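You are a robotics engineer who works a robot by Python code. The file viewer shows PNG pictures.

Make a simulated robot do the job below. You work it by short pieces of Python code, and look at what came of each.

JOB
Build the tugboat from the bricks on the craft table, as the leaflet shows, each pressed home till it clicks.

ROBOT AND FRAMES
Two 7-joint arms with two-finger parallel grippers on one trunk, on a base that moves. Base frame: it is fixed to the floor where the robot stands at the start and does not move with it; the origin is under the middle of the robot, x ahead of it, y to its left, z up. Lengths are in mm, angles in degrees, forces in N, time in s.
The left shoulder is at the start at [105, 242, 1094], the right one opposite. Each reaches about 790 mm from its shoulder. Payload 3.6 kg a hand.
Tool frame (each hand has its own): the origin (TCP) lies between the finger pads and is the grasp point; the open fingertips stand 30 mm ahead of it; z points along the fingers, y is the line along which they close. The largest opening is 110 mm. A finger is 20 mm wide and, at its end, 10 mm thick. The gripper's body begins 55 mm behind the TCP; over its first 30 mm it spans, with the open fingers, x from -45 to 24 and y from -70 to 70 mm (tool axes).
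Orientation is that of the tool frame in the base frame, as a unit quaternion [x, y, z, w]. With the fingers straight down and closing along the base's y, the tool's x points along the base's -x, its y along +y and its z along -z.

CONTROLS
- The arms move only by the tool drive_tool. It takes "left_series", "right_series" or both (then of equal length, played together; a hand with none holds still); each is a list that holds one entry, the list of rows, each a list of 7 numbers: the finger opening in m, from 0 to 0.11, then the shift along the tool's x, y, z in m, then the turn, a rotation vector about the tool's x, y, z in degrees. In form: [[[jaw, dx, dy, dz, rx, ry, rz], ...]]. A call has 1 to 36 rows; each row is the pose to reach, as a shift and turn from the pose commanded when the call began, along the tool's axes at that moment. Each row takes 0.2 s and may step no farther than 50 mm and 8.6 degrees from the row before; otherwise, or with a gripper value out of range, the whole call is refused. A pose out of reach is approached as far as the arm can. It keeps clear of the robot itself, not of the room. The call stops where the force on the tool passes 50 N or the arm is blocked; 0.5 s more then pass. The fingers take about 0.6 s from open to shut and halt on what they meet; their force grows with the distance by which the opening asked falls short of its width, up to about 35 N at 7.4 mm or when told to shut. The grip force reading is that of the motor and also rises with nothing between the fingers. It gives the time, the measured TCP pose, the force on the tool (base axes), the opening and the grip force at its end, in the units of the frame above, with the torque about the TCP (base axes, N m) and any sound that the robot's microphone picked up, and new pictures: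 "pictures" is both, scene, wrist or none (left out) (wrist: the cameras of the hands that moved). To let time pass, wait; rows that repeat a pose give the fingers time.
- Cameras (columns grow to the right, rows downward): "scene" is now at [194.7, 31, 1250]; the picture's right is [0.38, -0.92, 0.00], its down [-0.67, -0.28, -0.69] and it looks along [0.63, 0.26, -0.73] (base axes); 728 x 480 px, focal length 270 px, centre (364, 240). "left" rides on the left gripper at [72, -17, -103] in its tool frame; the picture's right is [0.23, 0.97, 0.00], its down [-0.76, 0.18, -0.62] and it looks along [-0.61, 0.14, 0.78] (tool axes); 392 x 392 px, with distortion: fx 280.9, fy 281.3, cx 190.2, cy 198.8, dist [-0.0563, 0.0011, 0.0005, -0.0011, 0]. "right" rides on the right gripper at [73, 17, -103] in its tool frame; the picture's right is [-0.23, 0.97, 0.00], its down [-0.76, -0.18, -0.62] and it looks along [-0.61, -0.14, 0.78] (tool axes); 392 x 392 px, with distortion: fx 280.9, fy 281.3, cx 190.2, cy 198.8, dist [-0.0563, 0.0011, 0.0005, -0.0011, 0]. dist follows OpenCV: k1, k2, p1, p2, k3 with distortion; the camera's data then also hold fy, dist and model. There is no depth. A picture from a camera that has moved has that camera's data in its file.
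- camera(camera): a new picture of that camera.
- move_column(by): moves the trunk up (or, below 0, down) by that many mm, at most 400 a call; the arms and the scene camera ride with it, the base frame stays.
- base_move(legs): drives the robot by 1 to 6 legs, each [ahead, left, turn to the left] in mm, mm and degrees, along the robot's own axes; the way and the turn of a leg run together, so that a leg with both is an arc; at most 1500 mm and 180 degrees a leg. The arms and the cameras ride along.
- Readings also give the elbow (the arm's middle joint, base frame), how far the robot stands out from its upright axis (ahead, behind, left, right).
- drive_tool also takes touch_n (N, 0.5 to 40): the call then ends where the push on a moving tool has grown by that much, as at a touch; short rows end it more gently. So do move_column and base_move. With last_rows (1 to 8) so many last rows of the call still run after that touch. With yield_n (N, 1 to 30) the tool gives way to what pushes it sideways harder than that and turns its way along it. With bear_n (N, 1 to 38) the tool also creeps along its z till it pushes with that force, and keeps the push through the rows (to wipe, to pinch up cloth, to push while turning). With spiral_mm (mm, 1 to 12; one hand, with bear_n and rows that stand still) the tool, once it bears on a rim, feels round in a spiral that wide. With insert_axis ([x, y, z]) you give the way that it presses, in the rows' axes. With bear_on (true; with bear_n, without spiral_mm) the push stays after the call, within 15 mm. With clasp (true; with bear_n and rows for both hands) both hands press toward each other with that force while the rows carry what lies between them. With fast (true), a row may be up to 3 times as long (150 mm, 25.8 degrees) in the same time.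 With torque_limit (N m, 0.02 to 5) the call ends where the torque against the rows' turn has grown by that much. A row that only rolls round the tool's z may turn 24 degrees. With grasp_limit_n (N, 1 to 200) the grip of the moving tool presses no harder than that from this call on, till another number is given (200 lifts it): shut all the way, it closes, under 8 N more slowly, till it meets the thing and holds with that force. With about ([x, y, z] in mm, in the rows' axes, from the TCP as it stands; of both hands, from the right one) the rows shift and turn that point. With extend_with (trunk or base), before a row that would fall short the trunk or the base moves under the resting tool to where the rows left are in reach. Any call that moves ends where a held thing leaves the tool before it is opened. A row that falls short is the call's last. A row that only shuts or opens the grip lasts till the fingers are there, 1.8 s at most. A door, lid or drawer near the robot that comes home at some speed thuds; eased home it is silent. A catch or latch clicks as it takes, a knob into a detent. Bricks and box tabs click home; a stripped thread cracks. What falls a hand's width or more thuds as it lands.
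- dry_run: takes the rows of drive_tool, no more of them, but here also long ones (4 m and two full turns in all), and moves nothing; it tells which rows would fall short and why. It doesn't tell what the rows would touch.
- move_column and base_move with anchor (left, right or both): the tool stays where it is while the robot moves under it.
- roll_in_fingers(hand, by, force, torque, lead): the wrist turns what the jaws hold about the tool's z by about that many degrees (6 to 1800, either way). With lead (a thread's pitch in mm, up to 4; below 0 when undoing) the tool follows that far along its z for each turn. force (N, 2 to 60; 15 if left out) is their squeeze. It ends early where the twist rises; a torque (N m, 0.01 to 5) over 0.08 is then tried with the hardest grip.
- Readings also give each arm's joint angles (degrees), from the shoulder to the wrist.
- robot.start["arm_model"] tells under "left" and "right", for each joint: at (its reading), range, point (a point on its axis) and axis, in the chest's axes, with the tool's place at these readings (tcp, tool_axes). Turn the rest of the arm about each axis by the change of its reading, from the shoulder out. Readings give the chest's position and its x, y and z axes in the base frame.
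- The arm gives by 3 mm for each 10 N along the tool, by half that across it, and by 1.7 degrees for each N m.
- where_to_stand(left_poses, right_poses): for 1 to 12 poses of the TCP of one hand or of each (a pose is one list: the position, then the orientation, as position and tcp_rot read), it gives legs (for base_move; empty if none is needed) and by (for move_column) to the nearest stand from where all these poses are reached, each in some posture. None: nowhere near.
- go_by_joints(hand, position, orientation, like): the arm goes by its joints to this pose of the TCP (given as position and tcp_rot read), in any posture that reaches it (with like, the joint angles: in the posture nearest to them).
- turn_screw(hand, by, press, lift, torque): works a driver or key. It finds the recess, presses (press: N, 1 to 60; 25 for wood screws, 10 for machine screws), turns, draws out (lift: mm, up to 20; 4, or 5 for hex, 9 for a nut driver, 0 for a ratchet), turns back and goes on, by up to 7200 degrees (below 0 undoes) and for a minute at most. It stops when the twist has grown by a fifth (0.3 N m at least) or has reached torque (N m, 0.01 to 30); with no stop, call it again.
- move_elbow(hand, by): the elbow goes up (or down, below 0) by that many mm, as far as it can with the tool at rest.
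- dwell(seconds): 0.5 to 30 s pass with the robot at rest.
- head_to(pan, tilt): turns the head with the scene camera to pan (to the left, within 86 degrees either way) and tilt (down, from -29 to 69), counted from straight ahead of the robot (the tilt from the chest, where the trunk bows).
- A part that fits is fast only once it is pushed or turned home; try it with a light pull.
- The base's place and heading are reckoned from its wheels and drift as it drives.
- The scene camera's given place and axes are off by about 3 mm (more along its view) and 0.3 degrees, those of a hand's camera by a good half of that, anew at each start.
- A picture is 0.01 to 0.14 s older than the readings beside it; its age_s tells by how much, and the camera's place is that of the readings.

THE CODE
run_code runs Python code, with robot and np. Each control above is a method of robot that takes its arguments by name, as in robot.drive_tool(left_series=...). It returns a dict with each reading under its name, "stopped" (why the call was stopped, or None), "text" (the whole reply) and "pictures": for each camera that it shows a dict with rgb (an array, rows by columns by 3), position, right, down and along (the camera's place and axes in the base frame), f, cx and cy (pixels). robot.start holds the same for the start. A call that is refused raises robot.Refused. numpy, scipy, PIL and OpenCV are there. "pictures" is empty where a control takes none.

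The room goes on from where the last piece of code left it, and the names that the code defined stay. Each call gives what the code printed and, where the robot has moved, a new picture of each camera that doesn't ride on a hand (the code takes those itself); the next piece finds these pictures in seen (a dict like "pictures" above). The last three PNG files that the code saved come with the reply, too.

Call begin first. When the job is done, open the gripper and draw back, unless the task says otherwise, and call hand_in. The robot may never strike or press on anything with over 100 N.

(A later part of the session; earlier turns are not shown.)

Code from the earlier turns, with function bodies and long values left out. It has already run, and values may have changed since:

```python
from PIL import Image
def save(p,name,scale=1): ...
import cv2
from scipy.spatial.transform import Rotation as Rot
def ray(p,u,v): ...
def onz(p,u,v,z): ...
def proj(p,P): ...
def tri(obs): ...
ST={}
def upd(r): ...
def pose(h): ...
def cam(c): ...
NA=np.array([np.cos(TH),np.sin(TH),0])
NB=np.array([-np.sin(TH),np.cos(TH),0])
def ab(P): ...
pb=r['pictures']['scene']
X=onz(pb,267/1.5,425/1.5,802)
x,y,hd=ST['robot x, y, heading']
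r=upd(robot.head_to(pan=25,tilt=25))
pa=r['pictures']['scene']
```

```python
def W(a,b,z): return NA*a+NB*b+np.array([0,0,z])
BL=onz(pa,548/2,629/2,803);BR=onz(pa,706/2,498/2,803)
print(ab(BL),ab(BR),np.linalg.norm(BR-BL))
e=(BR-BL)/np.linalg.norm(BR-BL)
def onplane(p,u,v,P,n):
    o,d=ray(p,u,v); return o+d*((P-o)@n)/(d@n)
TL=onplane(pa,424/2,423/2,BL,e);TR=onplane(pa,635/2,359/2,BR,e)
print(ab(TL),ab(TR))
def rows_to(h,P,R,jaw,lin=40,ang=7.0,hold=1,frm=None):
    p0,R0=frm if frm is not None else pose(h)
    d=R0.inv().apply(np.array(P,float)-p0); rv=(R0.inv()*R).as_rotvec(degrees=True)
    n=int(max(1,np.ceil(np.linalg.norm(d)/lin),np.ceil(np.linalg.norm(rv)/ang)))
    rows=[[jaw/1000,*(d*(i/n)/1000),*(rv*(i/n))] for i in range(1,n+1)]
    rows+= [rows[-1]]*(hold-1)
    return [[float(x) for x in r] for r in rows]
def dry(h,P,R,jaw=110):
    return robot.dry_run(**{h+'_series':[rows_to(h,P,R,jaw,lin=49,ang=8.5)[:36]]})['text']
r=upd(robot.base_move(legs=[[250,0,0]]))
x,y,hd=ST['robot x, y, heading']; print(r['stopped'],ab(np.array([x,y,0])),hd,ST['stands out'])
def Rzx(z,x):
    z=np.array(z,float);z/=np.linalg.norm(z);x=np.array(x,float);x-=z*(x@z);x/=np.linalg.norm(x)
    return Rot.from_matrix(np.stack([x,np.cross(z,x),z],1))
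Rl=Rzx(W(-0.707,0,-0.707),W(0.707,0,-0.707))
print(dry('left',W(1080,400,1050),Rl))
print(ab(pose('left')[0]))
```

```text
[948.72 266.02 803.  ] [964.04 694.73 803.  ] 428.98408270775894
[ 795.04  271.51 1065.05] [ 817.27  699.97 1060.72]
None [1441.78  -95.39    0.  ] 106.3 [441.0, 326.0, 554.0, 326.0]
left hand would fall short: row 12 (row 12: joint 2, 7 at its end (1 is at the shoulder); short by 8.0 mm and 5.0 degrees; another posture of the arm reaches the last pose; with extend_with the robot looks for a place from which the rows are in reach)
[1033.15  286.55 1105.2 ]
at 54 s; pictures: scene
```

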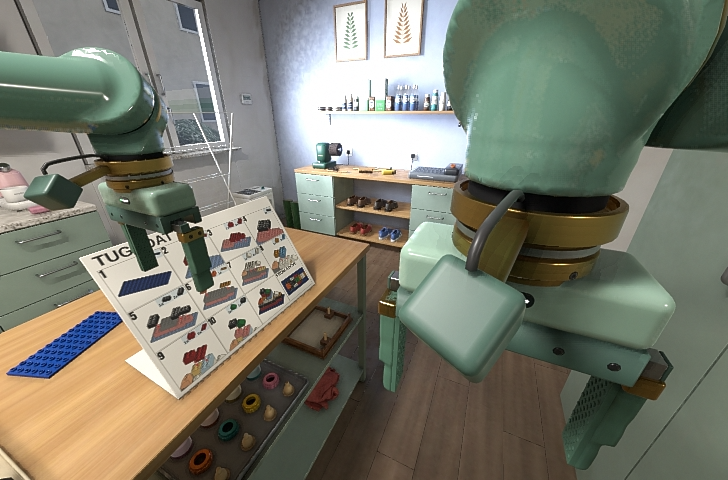

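```python
from scipy.optimize import least_squares
AM=robot.start['arm_model']
def chest():
    return np.array(ST['chest position'],float),np.array(ST['chest axes'],float).T
def fk_c(h,q,pts=False):
    m=AM[h];R=np.eye(3);t=np.zeros(3);PP=[]
    for i in range(7):
        ax=np.array(m['axis'][i]);ax=ax/np.linalg.norm(ax);p=np.array(m['point'][i])
        PP.append(R@p+t)
        Ri=cv2.Rodrigues(ax*np.radians(q[i]-m['at'][i]))[0]
        t=t+R@(p-Ri@p);R=R@Ri
    P=R@np.array(m['tcp'])+t;M=R@np.array(m['tool_axes']).T
    return (P,M,np.array(PP)) if pts else (P,M)
def fk(h,q,ch=None):
    c,C=ch or chest();P,M,PP=fk_c(h,q,True)
    return c+C@P,Rot.from_matrix(C@M),PP@C.T+c
for h in('left','right'):
    P,R,PP=fk(h,ST[h+'_joint angles']);p,R0=pose(h)
    print(P-p,(R.inv()*R0).as_rotvec(degrees=True));print(PP)
def ik(h,P,R,q0,ch=None,wc=0.02):
    c,C=ch or chest();Pc=C.T@(np.array(P)-c);Mc=C.T@R.as_matrix()
    rg=np.array(AM[h]['range']);mid=rg.mean(1);half=(rg[:,1]-rg[:,0])/2
    def f(q):
        p,M=fk_c(h,q)
        return np.r_[p-Pc,cv2.Rodrigues(M.T@Mc)[0].ravel()*300,wc*100*((q-mid)/half)**3]
    s=least_squares(f,np.clip(q0,rg[:,0]+.1,rg[:,1]-.1),bounds=(rg[:,0],rg[:,1]),max_nfev=60)
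    return s.x,np.linalg.norm(s.fun[:6]),np.min(np.minimum(s.x-rg[:,0],rg[:,1]-s.x))
def iks(h,P,R,n=16,ch=None,seed=0):
    rs=np.random.RandomState(seed);rg=np.array(AM[h]['range']);out=[]
    for i in range(n):
        q,e,m=ik(h,P,R,rg[:,0]+(rg[:,1]-rg[:,0])*rs.uniform(.15,.85,7),ch)
        if e<1 and not any(np.abs(q-o[0]).max()<8 for o in out): out.append((q,m))
    return sorted(out,key=lambda o:-o[1])
for nm,R in dict(under=Rzx(W(-0.64,0,-0.77),W(1,0,0)),over=Rzx(W(-0.98,0,-0.17),W(0,0,1))).items():
    for q,m in iks('left',W(1020,480,1000),R):
        print(nm,q,round(m),[ab(x).round() for x in fk('left',q)[2][[3,5]]])
```

```text
[0.6  0.36 0.82] [0.21 0.05 0.06]
[[1213.85  366.55 1093.74]
 [1148.57  347.51 1093.72]
 [1083.04  317.8  1153.53]
 [ 922.53  276.14 1298.69]
 [ 904.31  370.26 1310.9 ]
 [ 912.    565.34 1296.03]
 [ 911.95  565.41 1241.02]]
[-1.1   0.08  0.95] [-0.01 -0.17 -0.12]
[[1547.36  463.8  1093.71]
 [1612.64  482.84 1093.72]
 [1606.79  562.84 1141.9 ]
 [1565.43  743.29 1261.39]
 [1473.81  726.69 1287.42]
 [1297.66  643.57 1308.08]
 [1297.66  643.44 1253.12]]
under [ 135.58   42.03 -130.     87.09 -139.76  121.84  -96.47] 17 [array([1008.,  231., 1208.]), array([1141.,  480., 1146.])]
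under [  72.62  -11.13   24.35   87.11  -21.27 -136.71   89.04] 12 [array([1248.,  289.,  957.]), array([1141.,  480., 1146.])]
under [ 141.78  -20.43  141.72   87.08  -10.98   52.28 -115.29] 3 [array([1292.,  261., 1260.]), array([1141.,  480., 1146.])]
under [ 133.03   43.5  -125.57   87.09  123.99 -125.85  169.44] 3 [array([1003.,  231., 1198.]), array([1141.,  480., 1146.])]
over [ 55.34   8.62 -11.01  87.86  56.61 135.39   3.49] 29 [array([1159.,  238.,  881.]), array([1207.,  480., 1032.])]
over [  54.49    2.07   -3.56   87.9   -36.92 -123.75  -84.5 ] 25 [array([1191.,  237.,  876.]), array([1207.,  480., 1032.])]
over [ 54.43   0.55  -1.86  87.86  56.74 121.21  10.55] 24 [array([1198.,  237.,  876.]), array([1207.,  480., 1033.])]
at 54 s; pictures: none, as the robot has not moved
```

```python
r=upd(robot.move_column(by=200)); print(r['stopped'],ST['chest position'],ST['chest axes'],ab(pose('left')[0]),ab(pose('right')[0]))
Ru=Rzx(W(-0.64,0,-0.77),W(1,0,0))
Pt=W(1020,480,1250)
qt,e_,m=ik('left',Pt,Ru,[135,42,-130,87,-140,122,-96]);print(qt,e_,m)
q0=np.array(ST['left_joint angles'])
for s in np.linspace(0,1,9):
    P,R,PP=fk('left',q0+(qt-q0)*s);print(ab(P).round(),ab(PP[3]).round(),ab(PP[5]).round())
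```

```text
None [1402.9, 336.8, 1297.5] [[-0.2793, 0.9578, -0.0673], [-0.96, -0.28, -0.0002], [-0.019, 0.0645, 0.9977]] [1033.81  286.67 1306.2 ] [1426.26  252.03 1317.8 ]
[ 123.28   30.33 -129.97   62.49 -134.46  120.05 -109.89] 0.010390173394475555 17.028207914285503
[1034.  286. 1306.] [ 980.    3. 1514.] [1034.  287. 1496.]
[ 875.  331. 1306.] [ 931.  -48. 1458.] [ 914.  241. 1469.]
[ 769.  362. 1293.] [ 900.  -64. 1386.] [ 841.  220. 1396.]
[ 767.  419. 1272.] [ 887.  -41. 1318.] [ 824.  241. 1311.]
[ 880.  487. 1247.] [ 894.   13. 1272.] [ 857.  299. 1249.]
[1046.  513. 1200.] [ 918.   81. 1261.] [ 925.  369. 1230.]
[1142.  488. 1134.] [ 956.  146. 1287.] [1006.  429. 1253.]
[1106.  474. 1122.] [1005.  190. 1344.] [1082.  467. 1311.]
[1020.  480. 1250.] [1061.  203. 1418.] [1141.  480. 1396.]
at 57 s; pictures: scene
```

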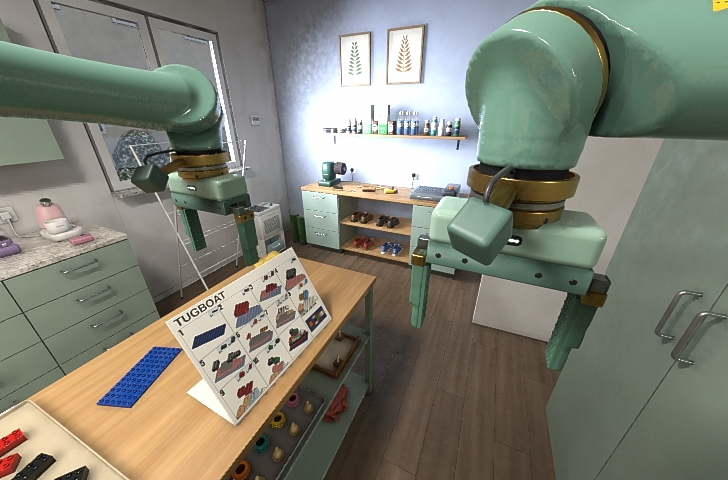

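```python
Pt=W(1060,480,1290)
qt,e_,m=ik('left',Pt,Ru,qt)
try:
    r=upd(robot.go_by_joints(hand='left',position=Pt.tolist(),orientation=Ru.as_quat().tolist(),like=qt.tolist()))
    print(r['text'])
except robot.Refused as ex: print('refused',ex)
save(cam('left'),'a.png',2)
```

```text
clock: 63.2
left_position: [883.3, 759.1, 1290.6]
left_tcp_rot: [0.931, 0.135, -0.335, 0.049]
left_contact_force: [-0.2, -0.5, -0.2]
left_torque: [0.0, -0.02, 0.02]
left_gripper_width: 109.8
left_gripper_force: 0.1
left_joint angles: [126.0, 24.4, -131.1, 59.7, -132.2, 124.9, -112.7]
left_elbow: [990.0, 503.4, 1441.4]
right_position: [1298.5, 641.8, 1318.2]
right_tcp_rot: [0.801, -0.599, 0.001, 0.0]
right_contact_force: [0.5, -0.6, -0.3]
right_torque: [-0.02, 0.05, -0.01]
right_gripper_width: 110.1
right_gripper_force: 0.2
right_joint angles: [129.3, 10.1, -92.1, 94.9, -90.7, 111.4, -131.7]
right_elbow: [1583.5, 671.2, 1485.0]
trunk travel left (down, up): [-412.0, 351.0]
robot x, y, heading: [1410.6, 312.9, 106.3]
stands out: [646.0, 326.0, 428.0, 320.0]
chest position: [1404.2, 335.2, 1302.6]
chest axes: [[-0.2794, 0.9581, -0.0633], [-0.96, -0.28, -0.0001], [-0.0178, 0.0608, 0.998]]
head pan, tilt: [25.1, 24.9]
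at 63 s; pictures: scene, a.png
```

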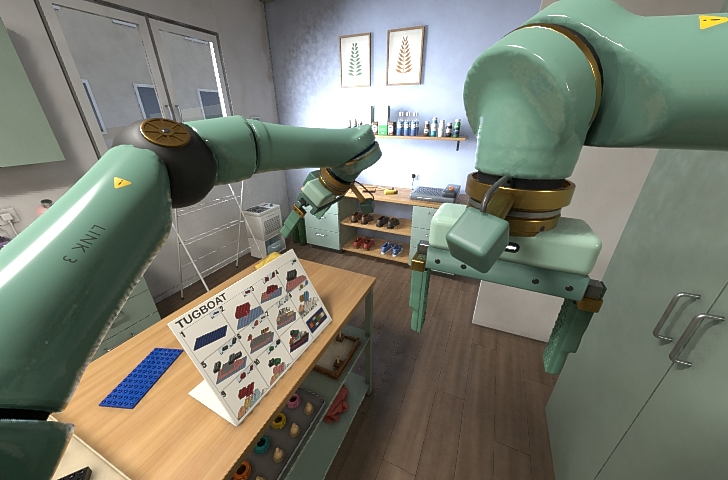

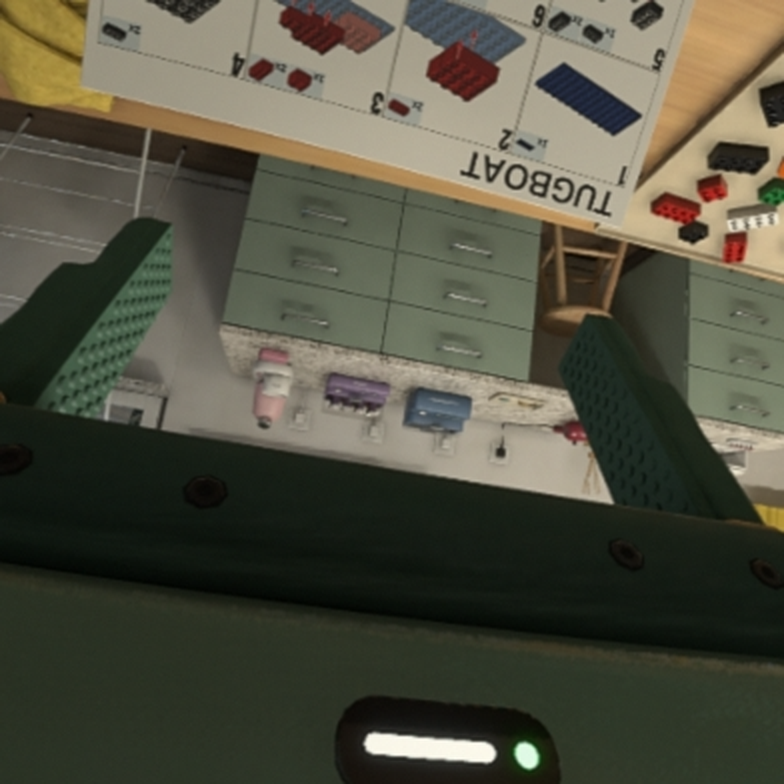

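```python
def go(h,P,R=None,jaw=None,lin=40,ang=7.0,hold=1,quiet=False,**kw):
    if R is None: R=pose(h)[1]
    if jaw is None: jaw=JAW[h]
    JAW[h]=jaw
    rows=rows_to(h,P,R,jaw,lin,ang,hold)
    while len(rows)>36:
        r=upd(robot.drive_tool(**{h+'_series':[rows[:30]]},**kw))
        if r['stopped']: print('STOP',r['stopped']); return r
        rows=rows_to(h,P,R,jaw,lin,ang,hold)
    r=upd(robot.drive_tool(**{h+'_series':[rows]},**kw))
    p,R1=pose(h); err=np.linalg.norm(p-np.array(P)); ea=(R1.inv()*R).magnitude()*57.3
    if not quiet and (r['stopped'] or err>3 or ea>1.5): print('go:',r['stopped'],'err',round(err,1),round(ea,1),r['text'].split('\n')[0])
    return r
JAW={'left':110,'right':110}
CAMT={'left':np.array([72,-17,-103.]),'right':np.array([73,17,-103.])}
ev=((TL-BL)+(TR-BR))/2; ev-=e*(ev@e); LH=np.linalg.norm(ev); ev/=LH; ln=np.cross(e,ev); print(ln,LH)
if ln[2]<0: ln=-ln
Ru=Rzx(W(-0.6,0.02,-0.8),W(1,0,0))
def leaf_pose(u,v,d,px=(190,125)):
    vt=np.array([-0.61,0.14,0.78])+np.array([0.23,0.97,0])*(px[0]-190.2)/281+np.array([-0.76,0.18,-0.62])*(px[1]-198.8)/281
    vw=Ru.apply(vt/np.linalg.norm(vt)); T=BL+e*u+ev*v
    c=T-vw*d/abs(vw@ln)
    return c-Ru.apply(CAMT['left'])
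def rect(p,O,ex,ey,u0,u1,v0,v1,s):
    us=np.arange(u0,u1,1/s);vs=np.arange(v1,v0,-1/s);U,V=np.meshgrid(us,vs)
    uv=proj(p,O+U.reshape(-1,1)*ex+V.reshape(-1,1)*ey).astype(np.float32)
    return cv2.remap(np.asarray(p['rgb']),uv[:,0].reshape(U.shape),uv[:,1].reshape(U.shape),cv2.INTER_CUBIC)
P=leaf_pose(215,150,400,px=(190,105));print(ab(P),dry('left',P,Ru))
go('left',P,Ru); pl=cam('left'); save(pl,'a.png',2)
Image.fromarray(rect(pl,BL,e,ev,-30,460,-30,330,3)).save('b.png')
print(ST['left_joint angles'])
```

```text
[0.84 0.21 0.5 ] 300.22499513147034
[1097.39  492.33 1114.08] every row is in reach
go: None err 3.1 0.5 clock: 65.4
[106.0, 24.8, -124.0, 63.5, -133.4, 110.1, -88.7]
at 65 s; pictures: scene, a.png, b.png
```

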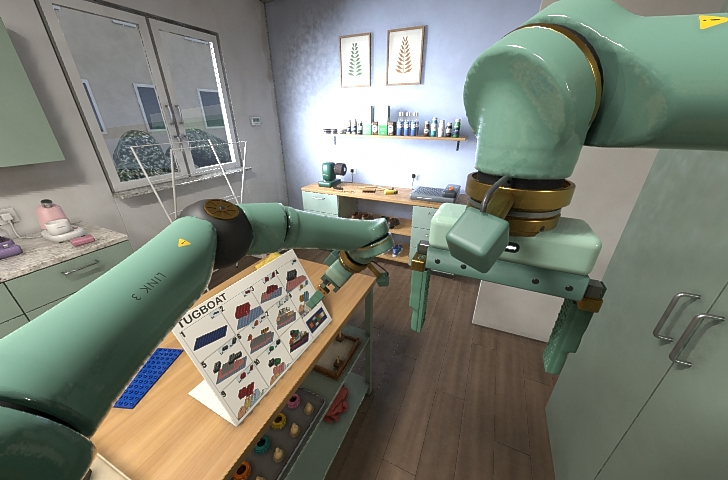

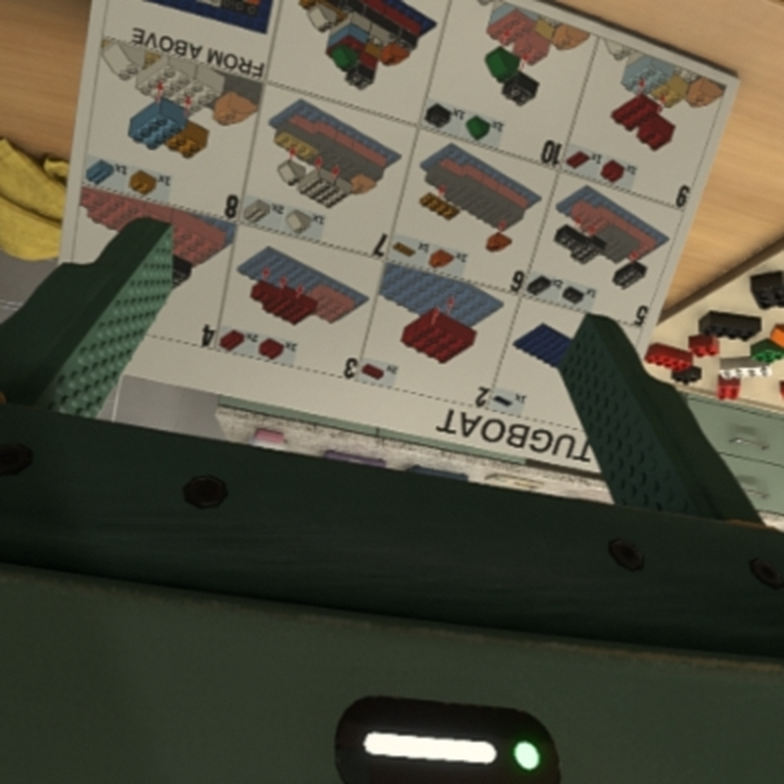

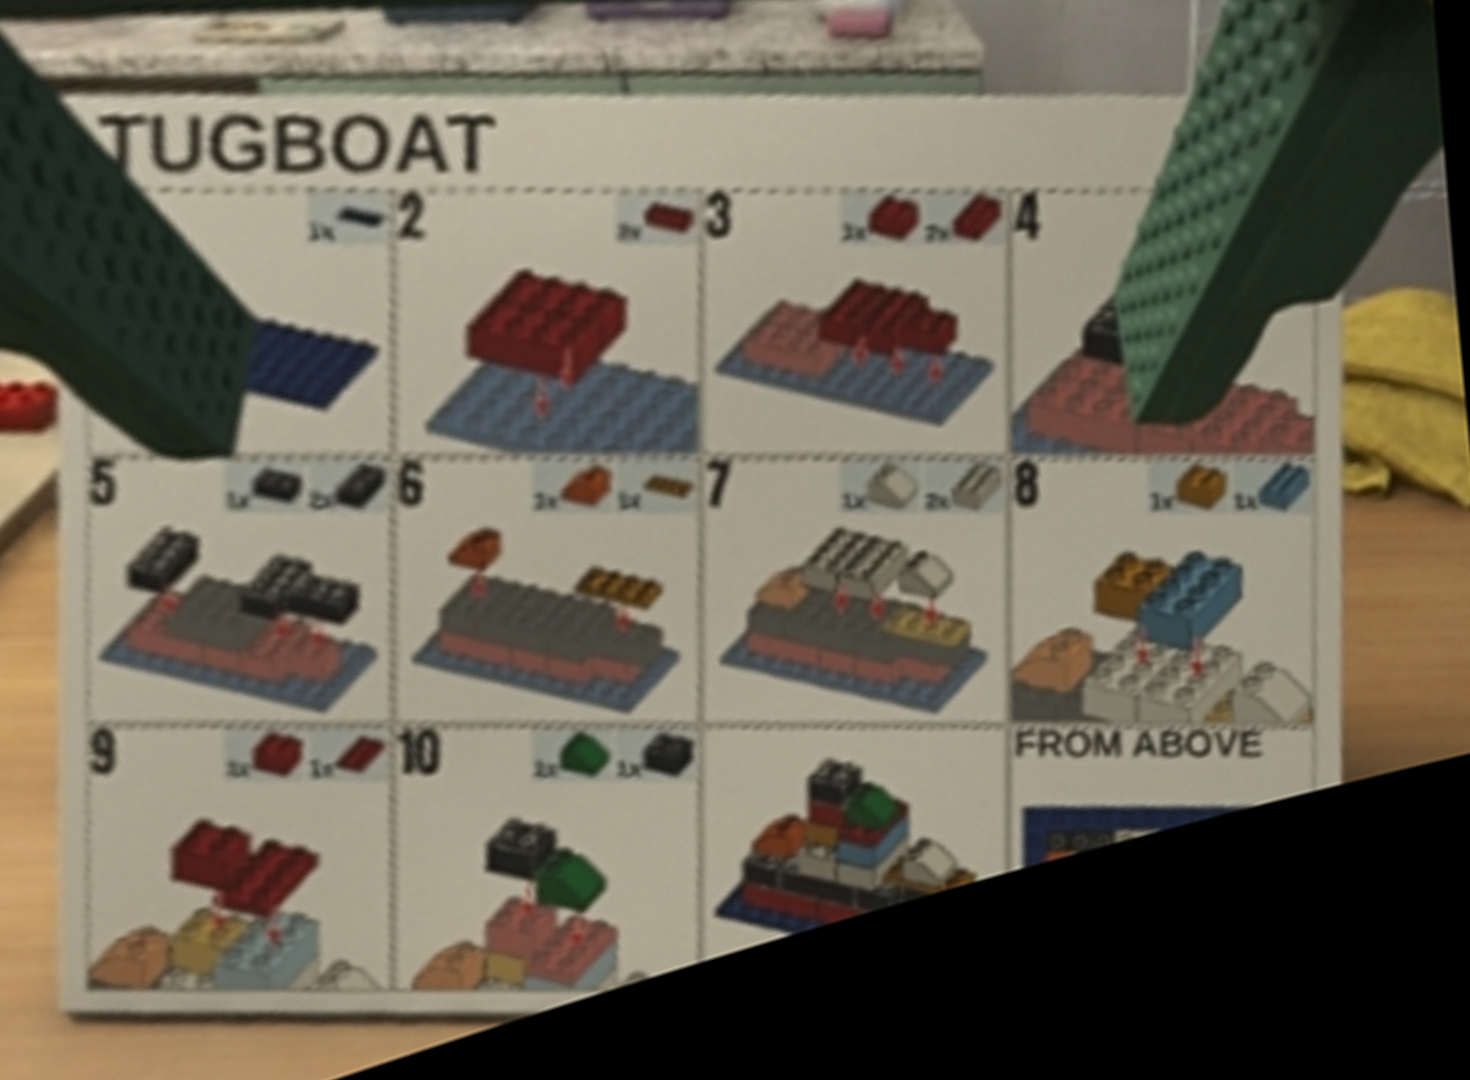

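```python
PAN={}
def panel_c(k): 
    i,j=(k-1)%4,(k-1)//4
    return 51+102*i,222.5-89*j
def shoot_panel(k,d=195):
    u,v=panel_c(k)
    P=leaf_pose(u,v,d,px=(186,118))
    go('left',P,Ru,lin=30); go('left',P,Ru)
    PAN[k]=[cam('left') for i in range(3)]
def panel_img(k,s=7,m=8):
    u,v=panel_c(k)
    im=np.mean([rect(p,BL,e,ev,u-51-m,u+51+m,v-45-m,v+45+m,s).astype(float) for p in PAN[k]],0)
    im=np.clip(im/np.percentile(im.reshape(-1,3),90,axis=0),0,1)**0.7*255
    return im.astype(np.uint8)
for k in (1,2,3,4): shoot_panel(k)
Image.fromarray(np.hstack([panel_img(1),panel_img(2)])).save('a.png')
Image.fromarray(np.hstack([panel_img(3),panel_img(4)])).save('b.png')
save(PAN[4][0],'c.png',2)
print(ST['left_joint angles'],ST['left_contact_force'])
```

```text
go: None err 4.6 0.4 clock: 71.6
go: None err 4.7 0.4 clock: 72.2
go: None err 107.0 0.3 clock: 72.6
go: None err 106.9 0.3 clock: 72.9
[87.2, 24.2, -117.5, 13.3, -124.2, 84.8, -115.7] [0.6, 0.2, 0.7]
at 73 s; pictures: scene, a.png, b.png, c.png
```

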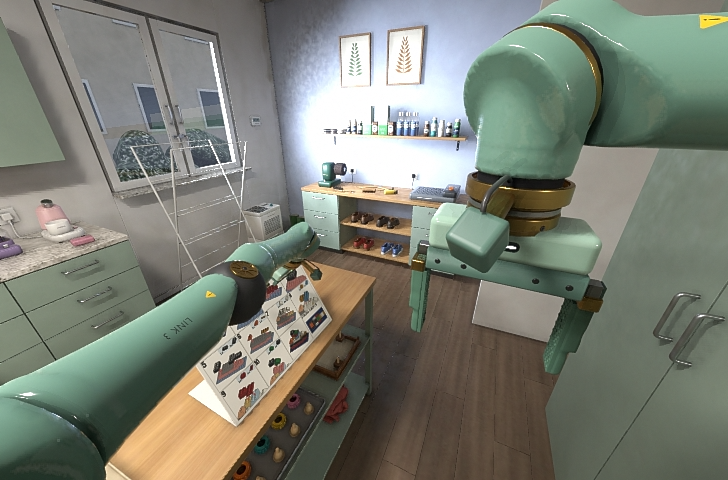

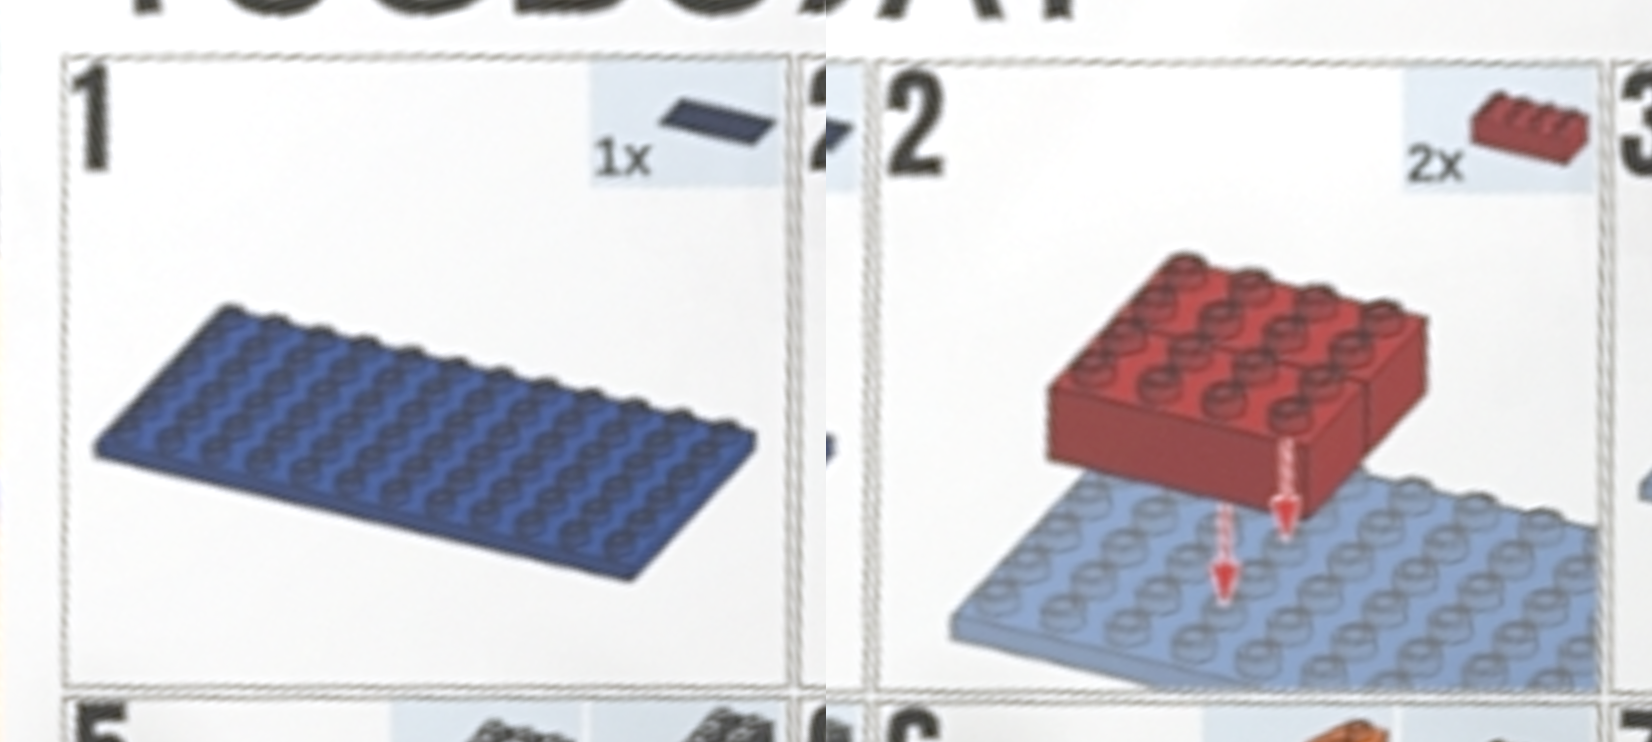

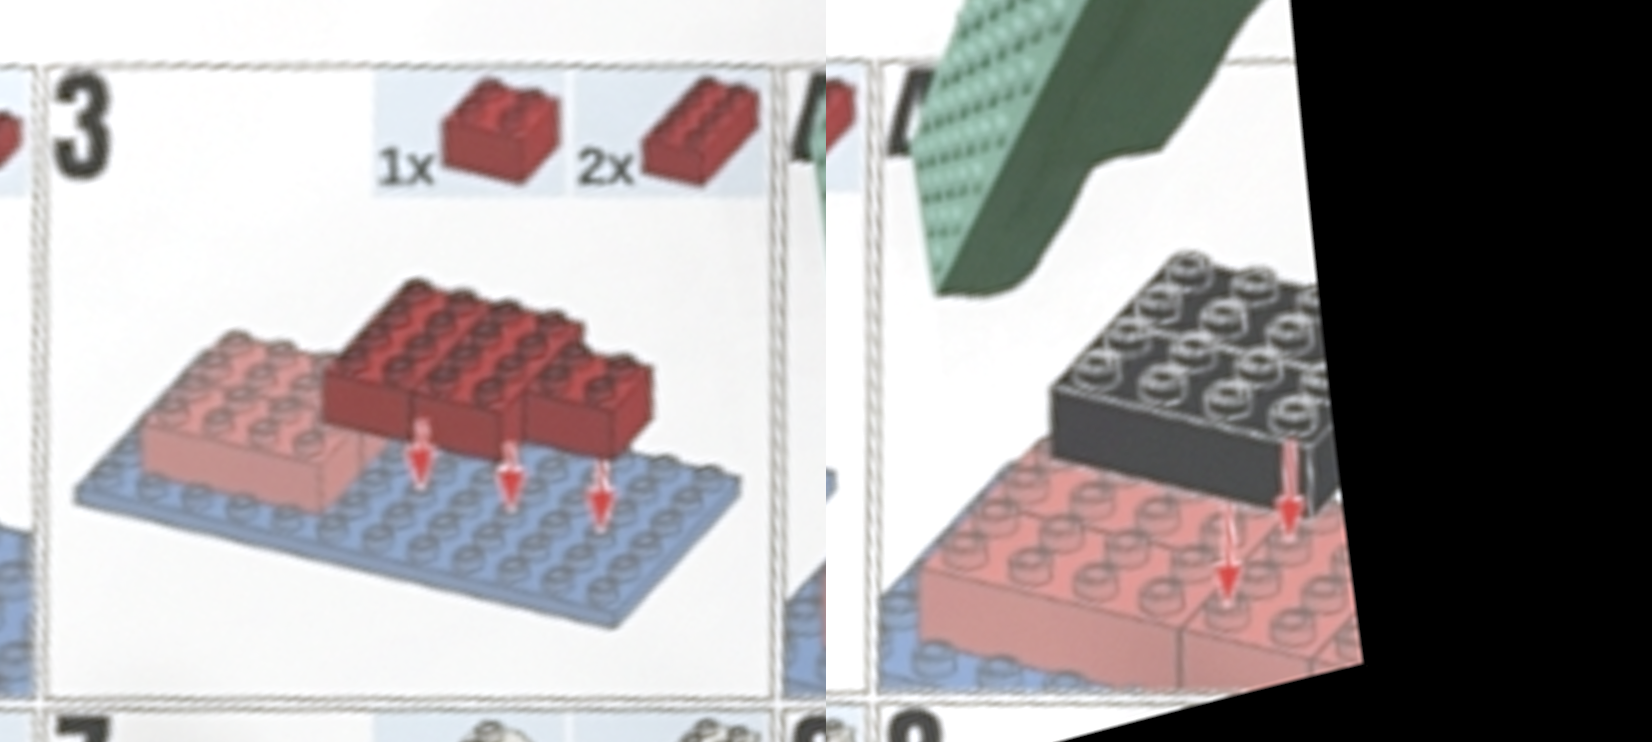

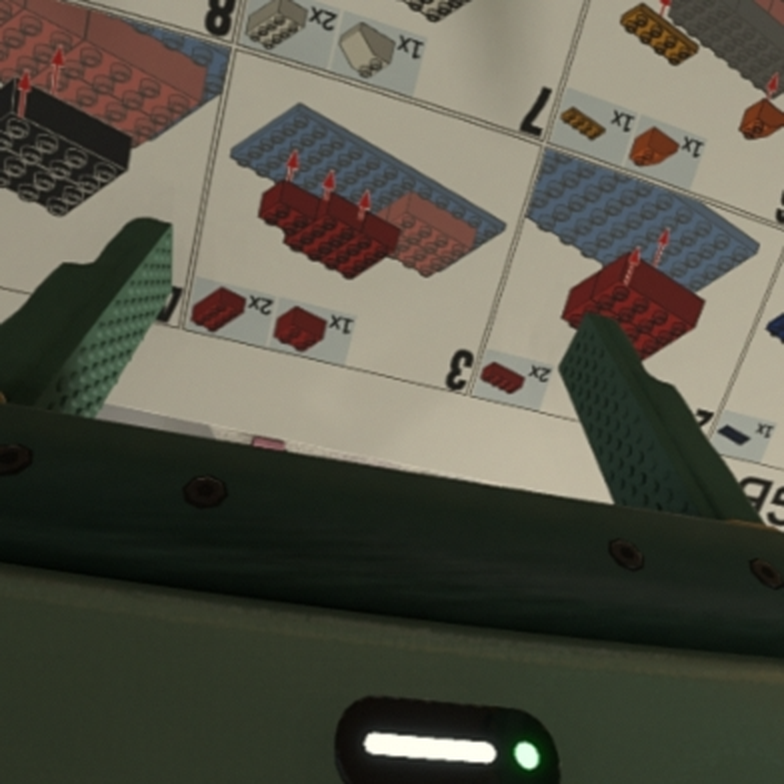

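```python
go('left',leaf_pose(120,180,330),Ru)
r=upd(robot.base_move(legs=[[150,0,0]])); print(r['stopped'])
go('left',leaf_pose(300,260,400),Ru)
r=upd(robot.move_column(by=-90)); print(r['stopped'],ab(pose('left')[0]),ab(np.array(ST['left_elbow'])))
for k in (4,8,7,6,5):
    shoot_panel(k); print(k,ST['left_joint angles'],ab(np.array(ST['left_elbow'])))
Image.fromarray(np.hstack([panel_img(4),panel_img(5)])).save('a.png')
Image.fromarray(np.hstack([panel_img(6),panel_img(7)])).save('b.png')
Image.fromarray(np.hstack([panel_img(8)])).save('c.png')
```

```text
None
None [1059.12  585.58 1097.7 ] [1038.67  346.4  1353.  ]
4 [118.5, 47.3, -131.5, 67.3, -133.0, 98.6, -100.5] [ 987.48  337.72 1282.3 ]
8 [109.4, 44.6, -129.7, 71.0, -134.3, 94.8, -87.9] [ 997.56  356.86 1249.9 ]
7 [121.5, 61.7, -137.1, 101.2, -146.1, 102.4, -79.5] [ 935.82  278.65 1257.7 ]
6 [129.1, 81.1, -141.1, 122.7, -164.2, 117.9, -85.4] [ 891.56  188.55 1229.6 ]
go: None err 95.6 0.7 clock: 88.2
go: None err 95.1 0.6 clock: 88.5
5 [129.2, 82.3, -141.7, 123.6, -164.9, 117.8, -85.2] [ 895.01  181.49 1228.9 ]
at 88 s; pictures: scene, a.png, b.png, c.png
```

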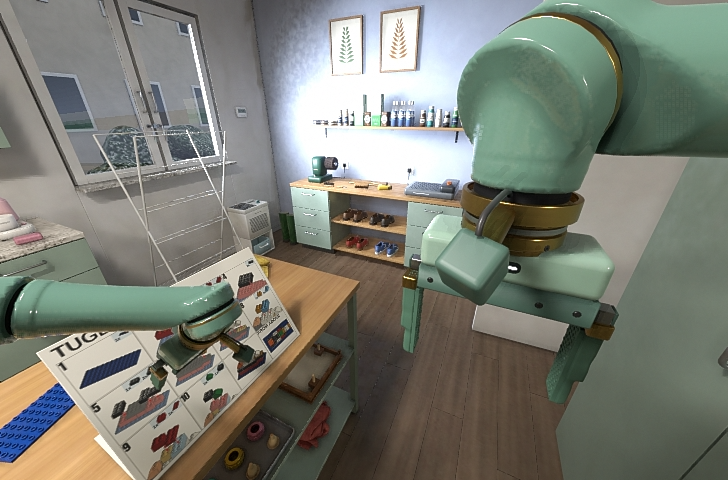

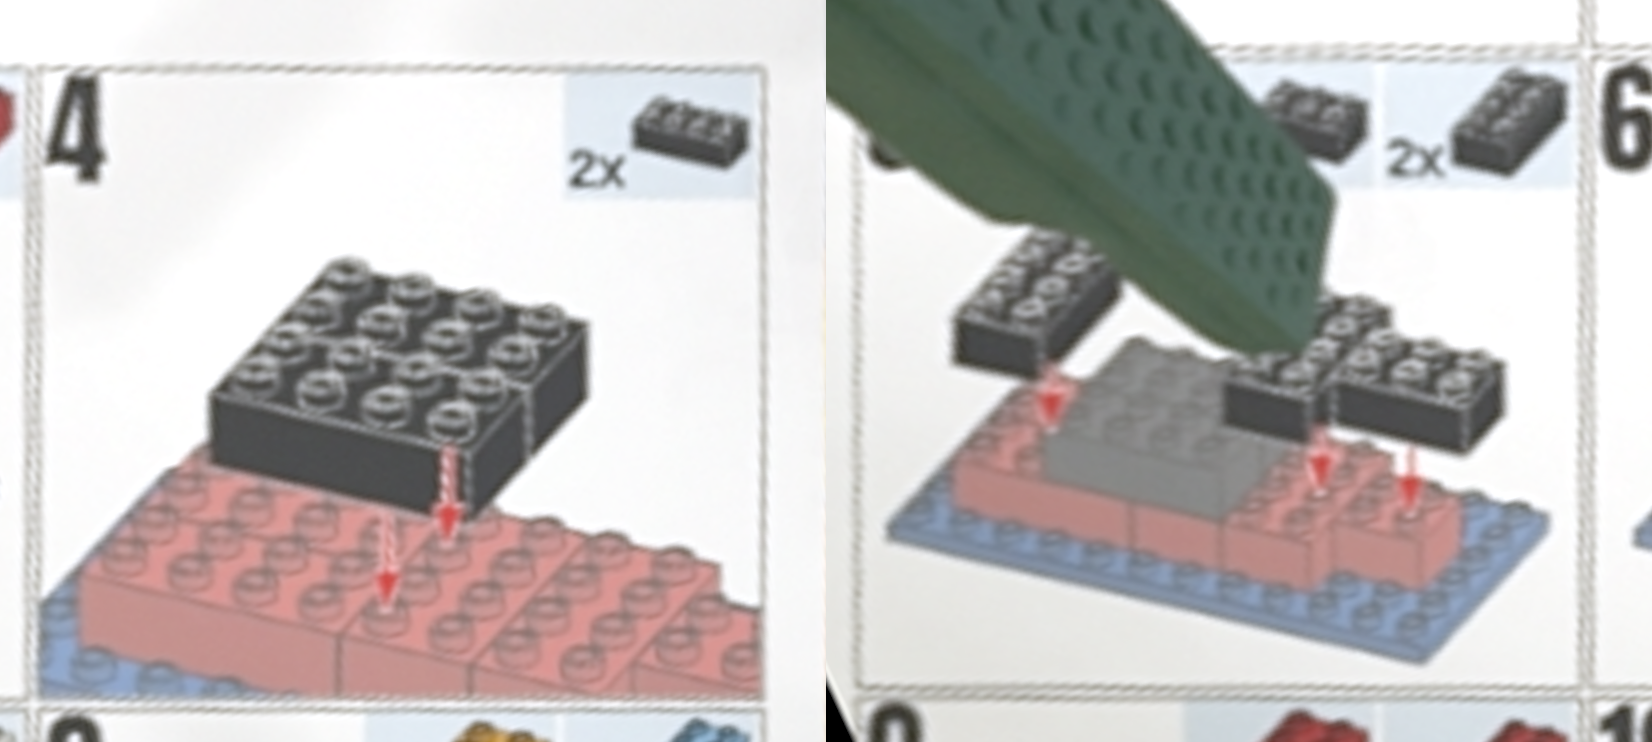

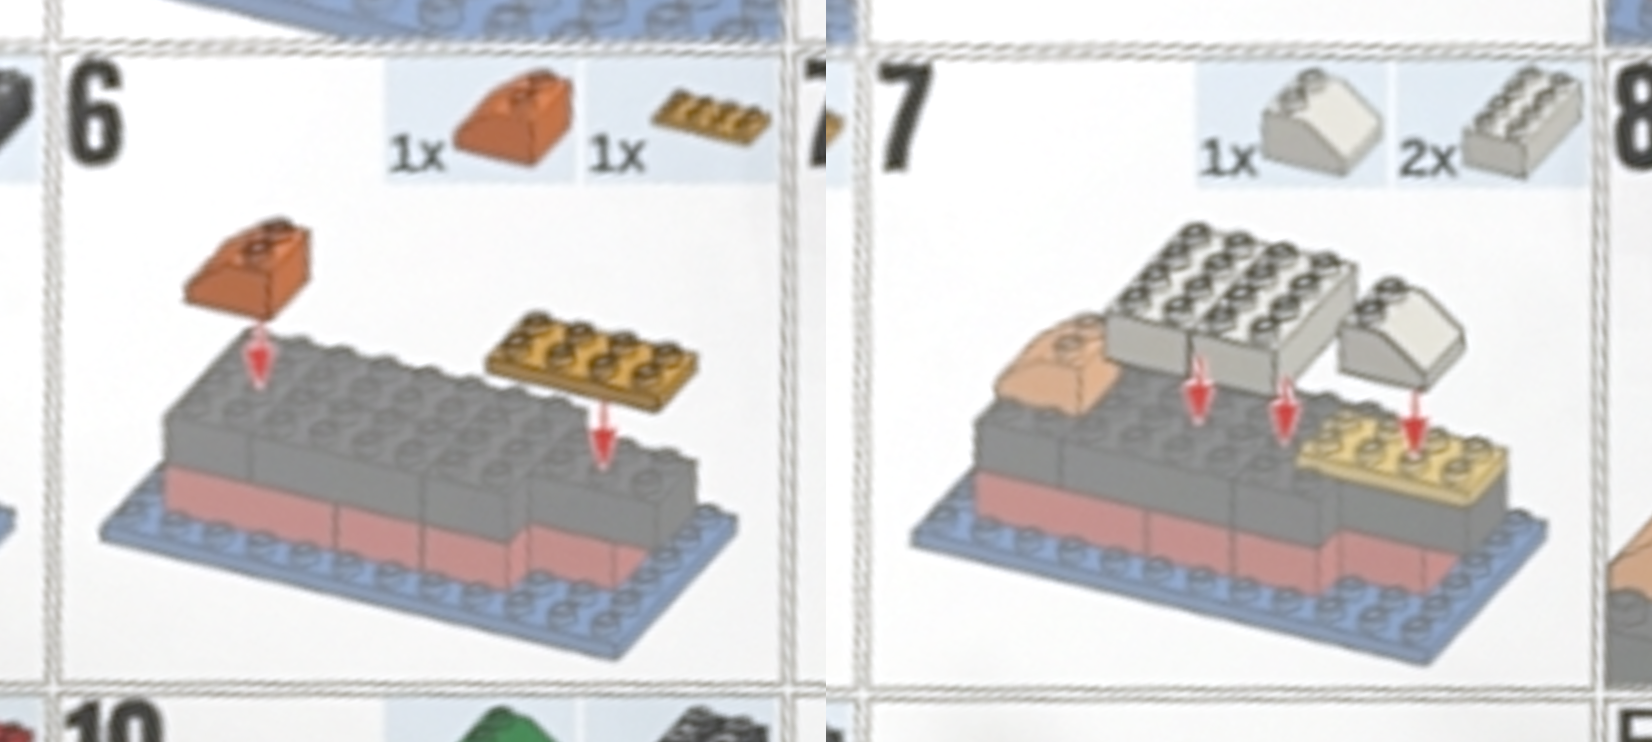

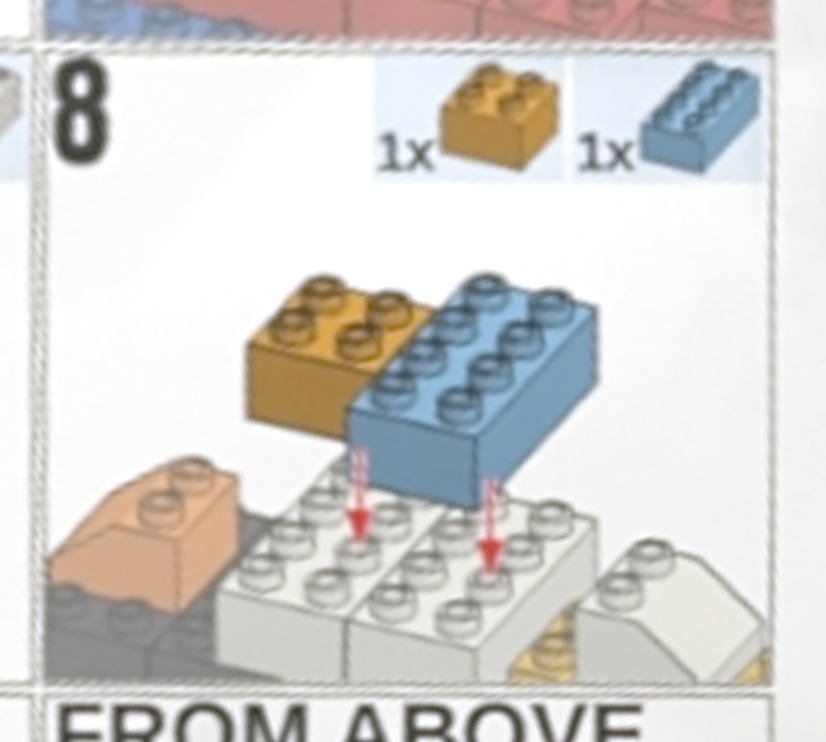

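```python
for k in (11,12):
    shoot_panel(k); print(k,ST['left_joint angles'],ab(np.array(ST['left_elbow'])))
go('left',leaf_pose(300,150,330),Ru)
r=upd(robot.base_move(legs=[[-200,0,0]])); print(r['stopped'])
for k in (10,9,5):
    shoot_panel(k); print(k,ST['left_joint angles'],ab(np.array(ST['left_elbow'])))
go('left',leaf_pose(150,200,380),Ru)
Image.fromarray(np.hstack([panel_img(5),panel_img(9)])).save('a.png')
Image.fromarray(np.hstack([panel_img(10),panel_img(11)])).save('b.png')
Image.fromarray(np.hstack([panel_img(12,11)])).save('c.png')
```

```text
11 [104.2, 55.3, -129.3, 99.0, -149.4, 100.3, -68.0] [ 958.97  316.47 1213.5 ]
12 [97.8, 40.4, -123.2, 69.7, -139.2, 93.9, -79.2] [1017.35  372.54 1195.2 ]
None
10 [98.5, 41.2, -124.6, 70.1, -138.0, 92.4, -79.0] [1013.07  171.56 1197.1 ]
9 [105.9, 55.9, -131.5, 99.3, -148.6, 98.8, -67.3] [ 957.29  113.69 1220.7 ]
go: None err 3.7 0.3 clock: 101.6
5 [120.6, 64.0, -134.6, 101.3, -148.3, 104.5, -82.3] [ 929.05   73.08 1251.7 ]
at 103 s; pictures: scene, a.png, b.png, c.png
```

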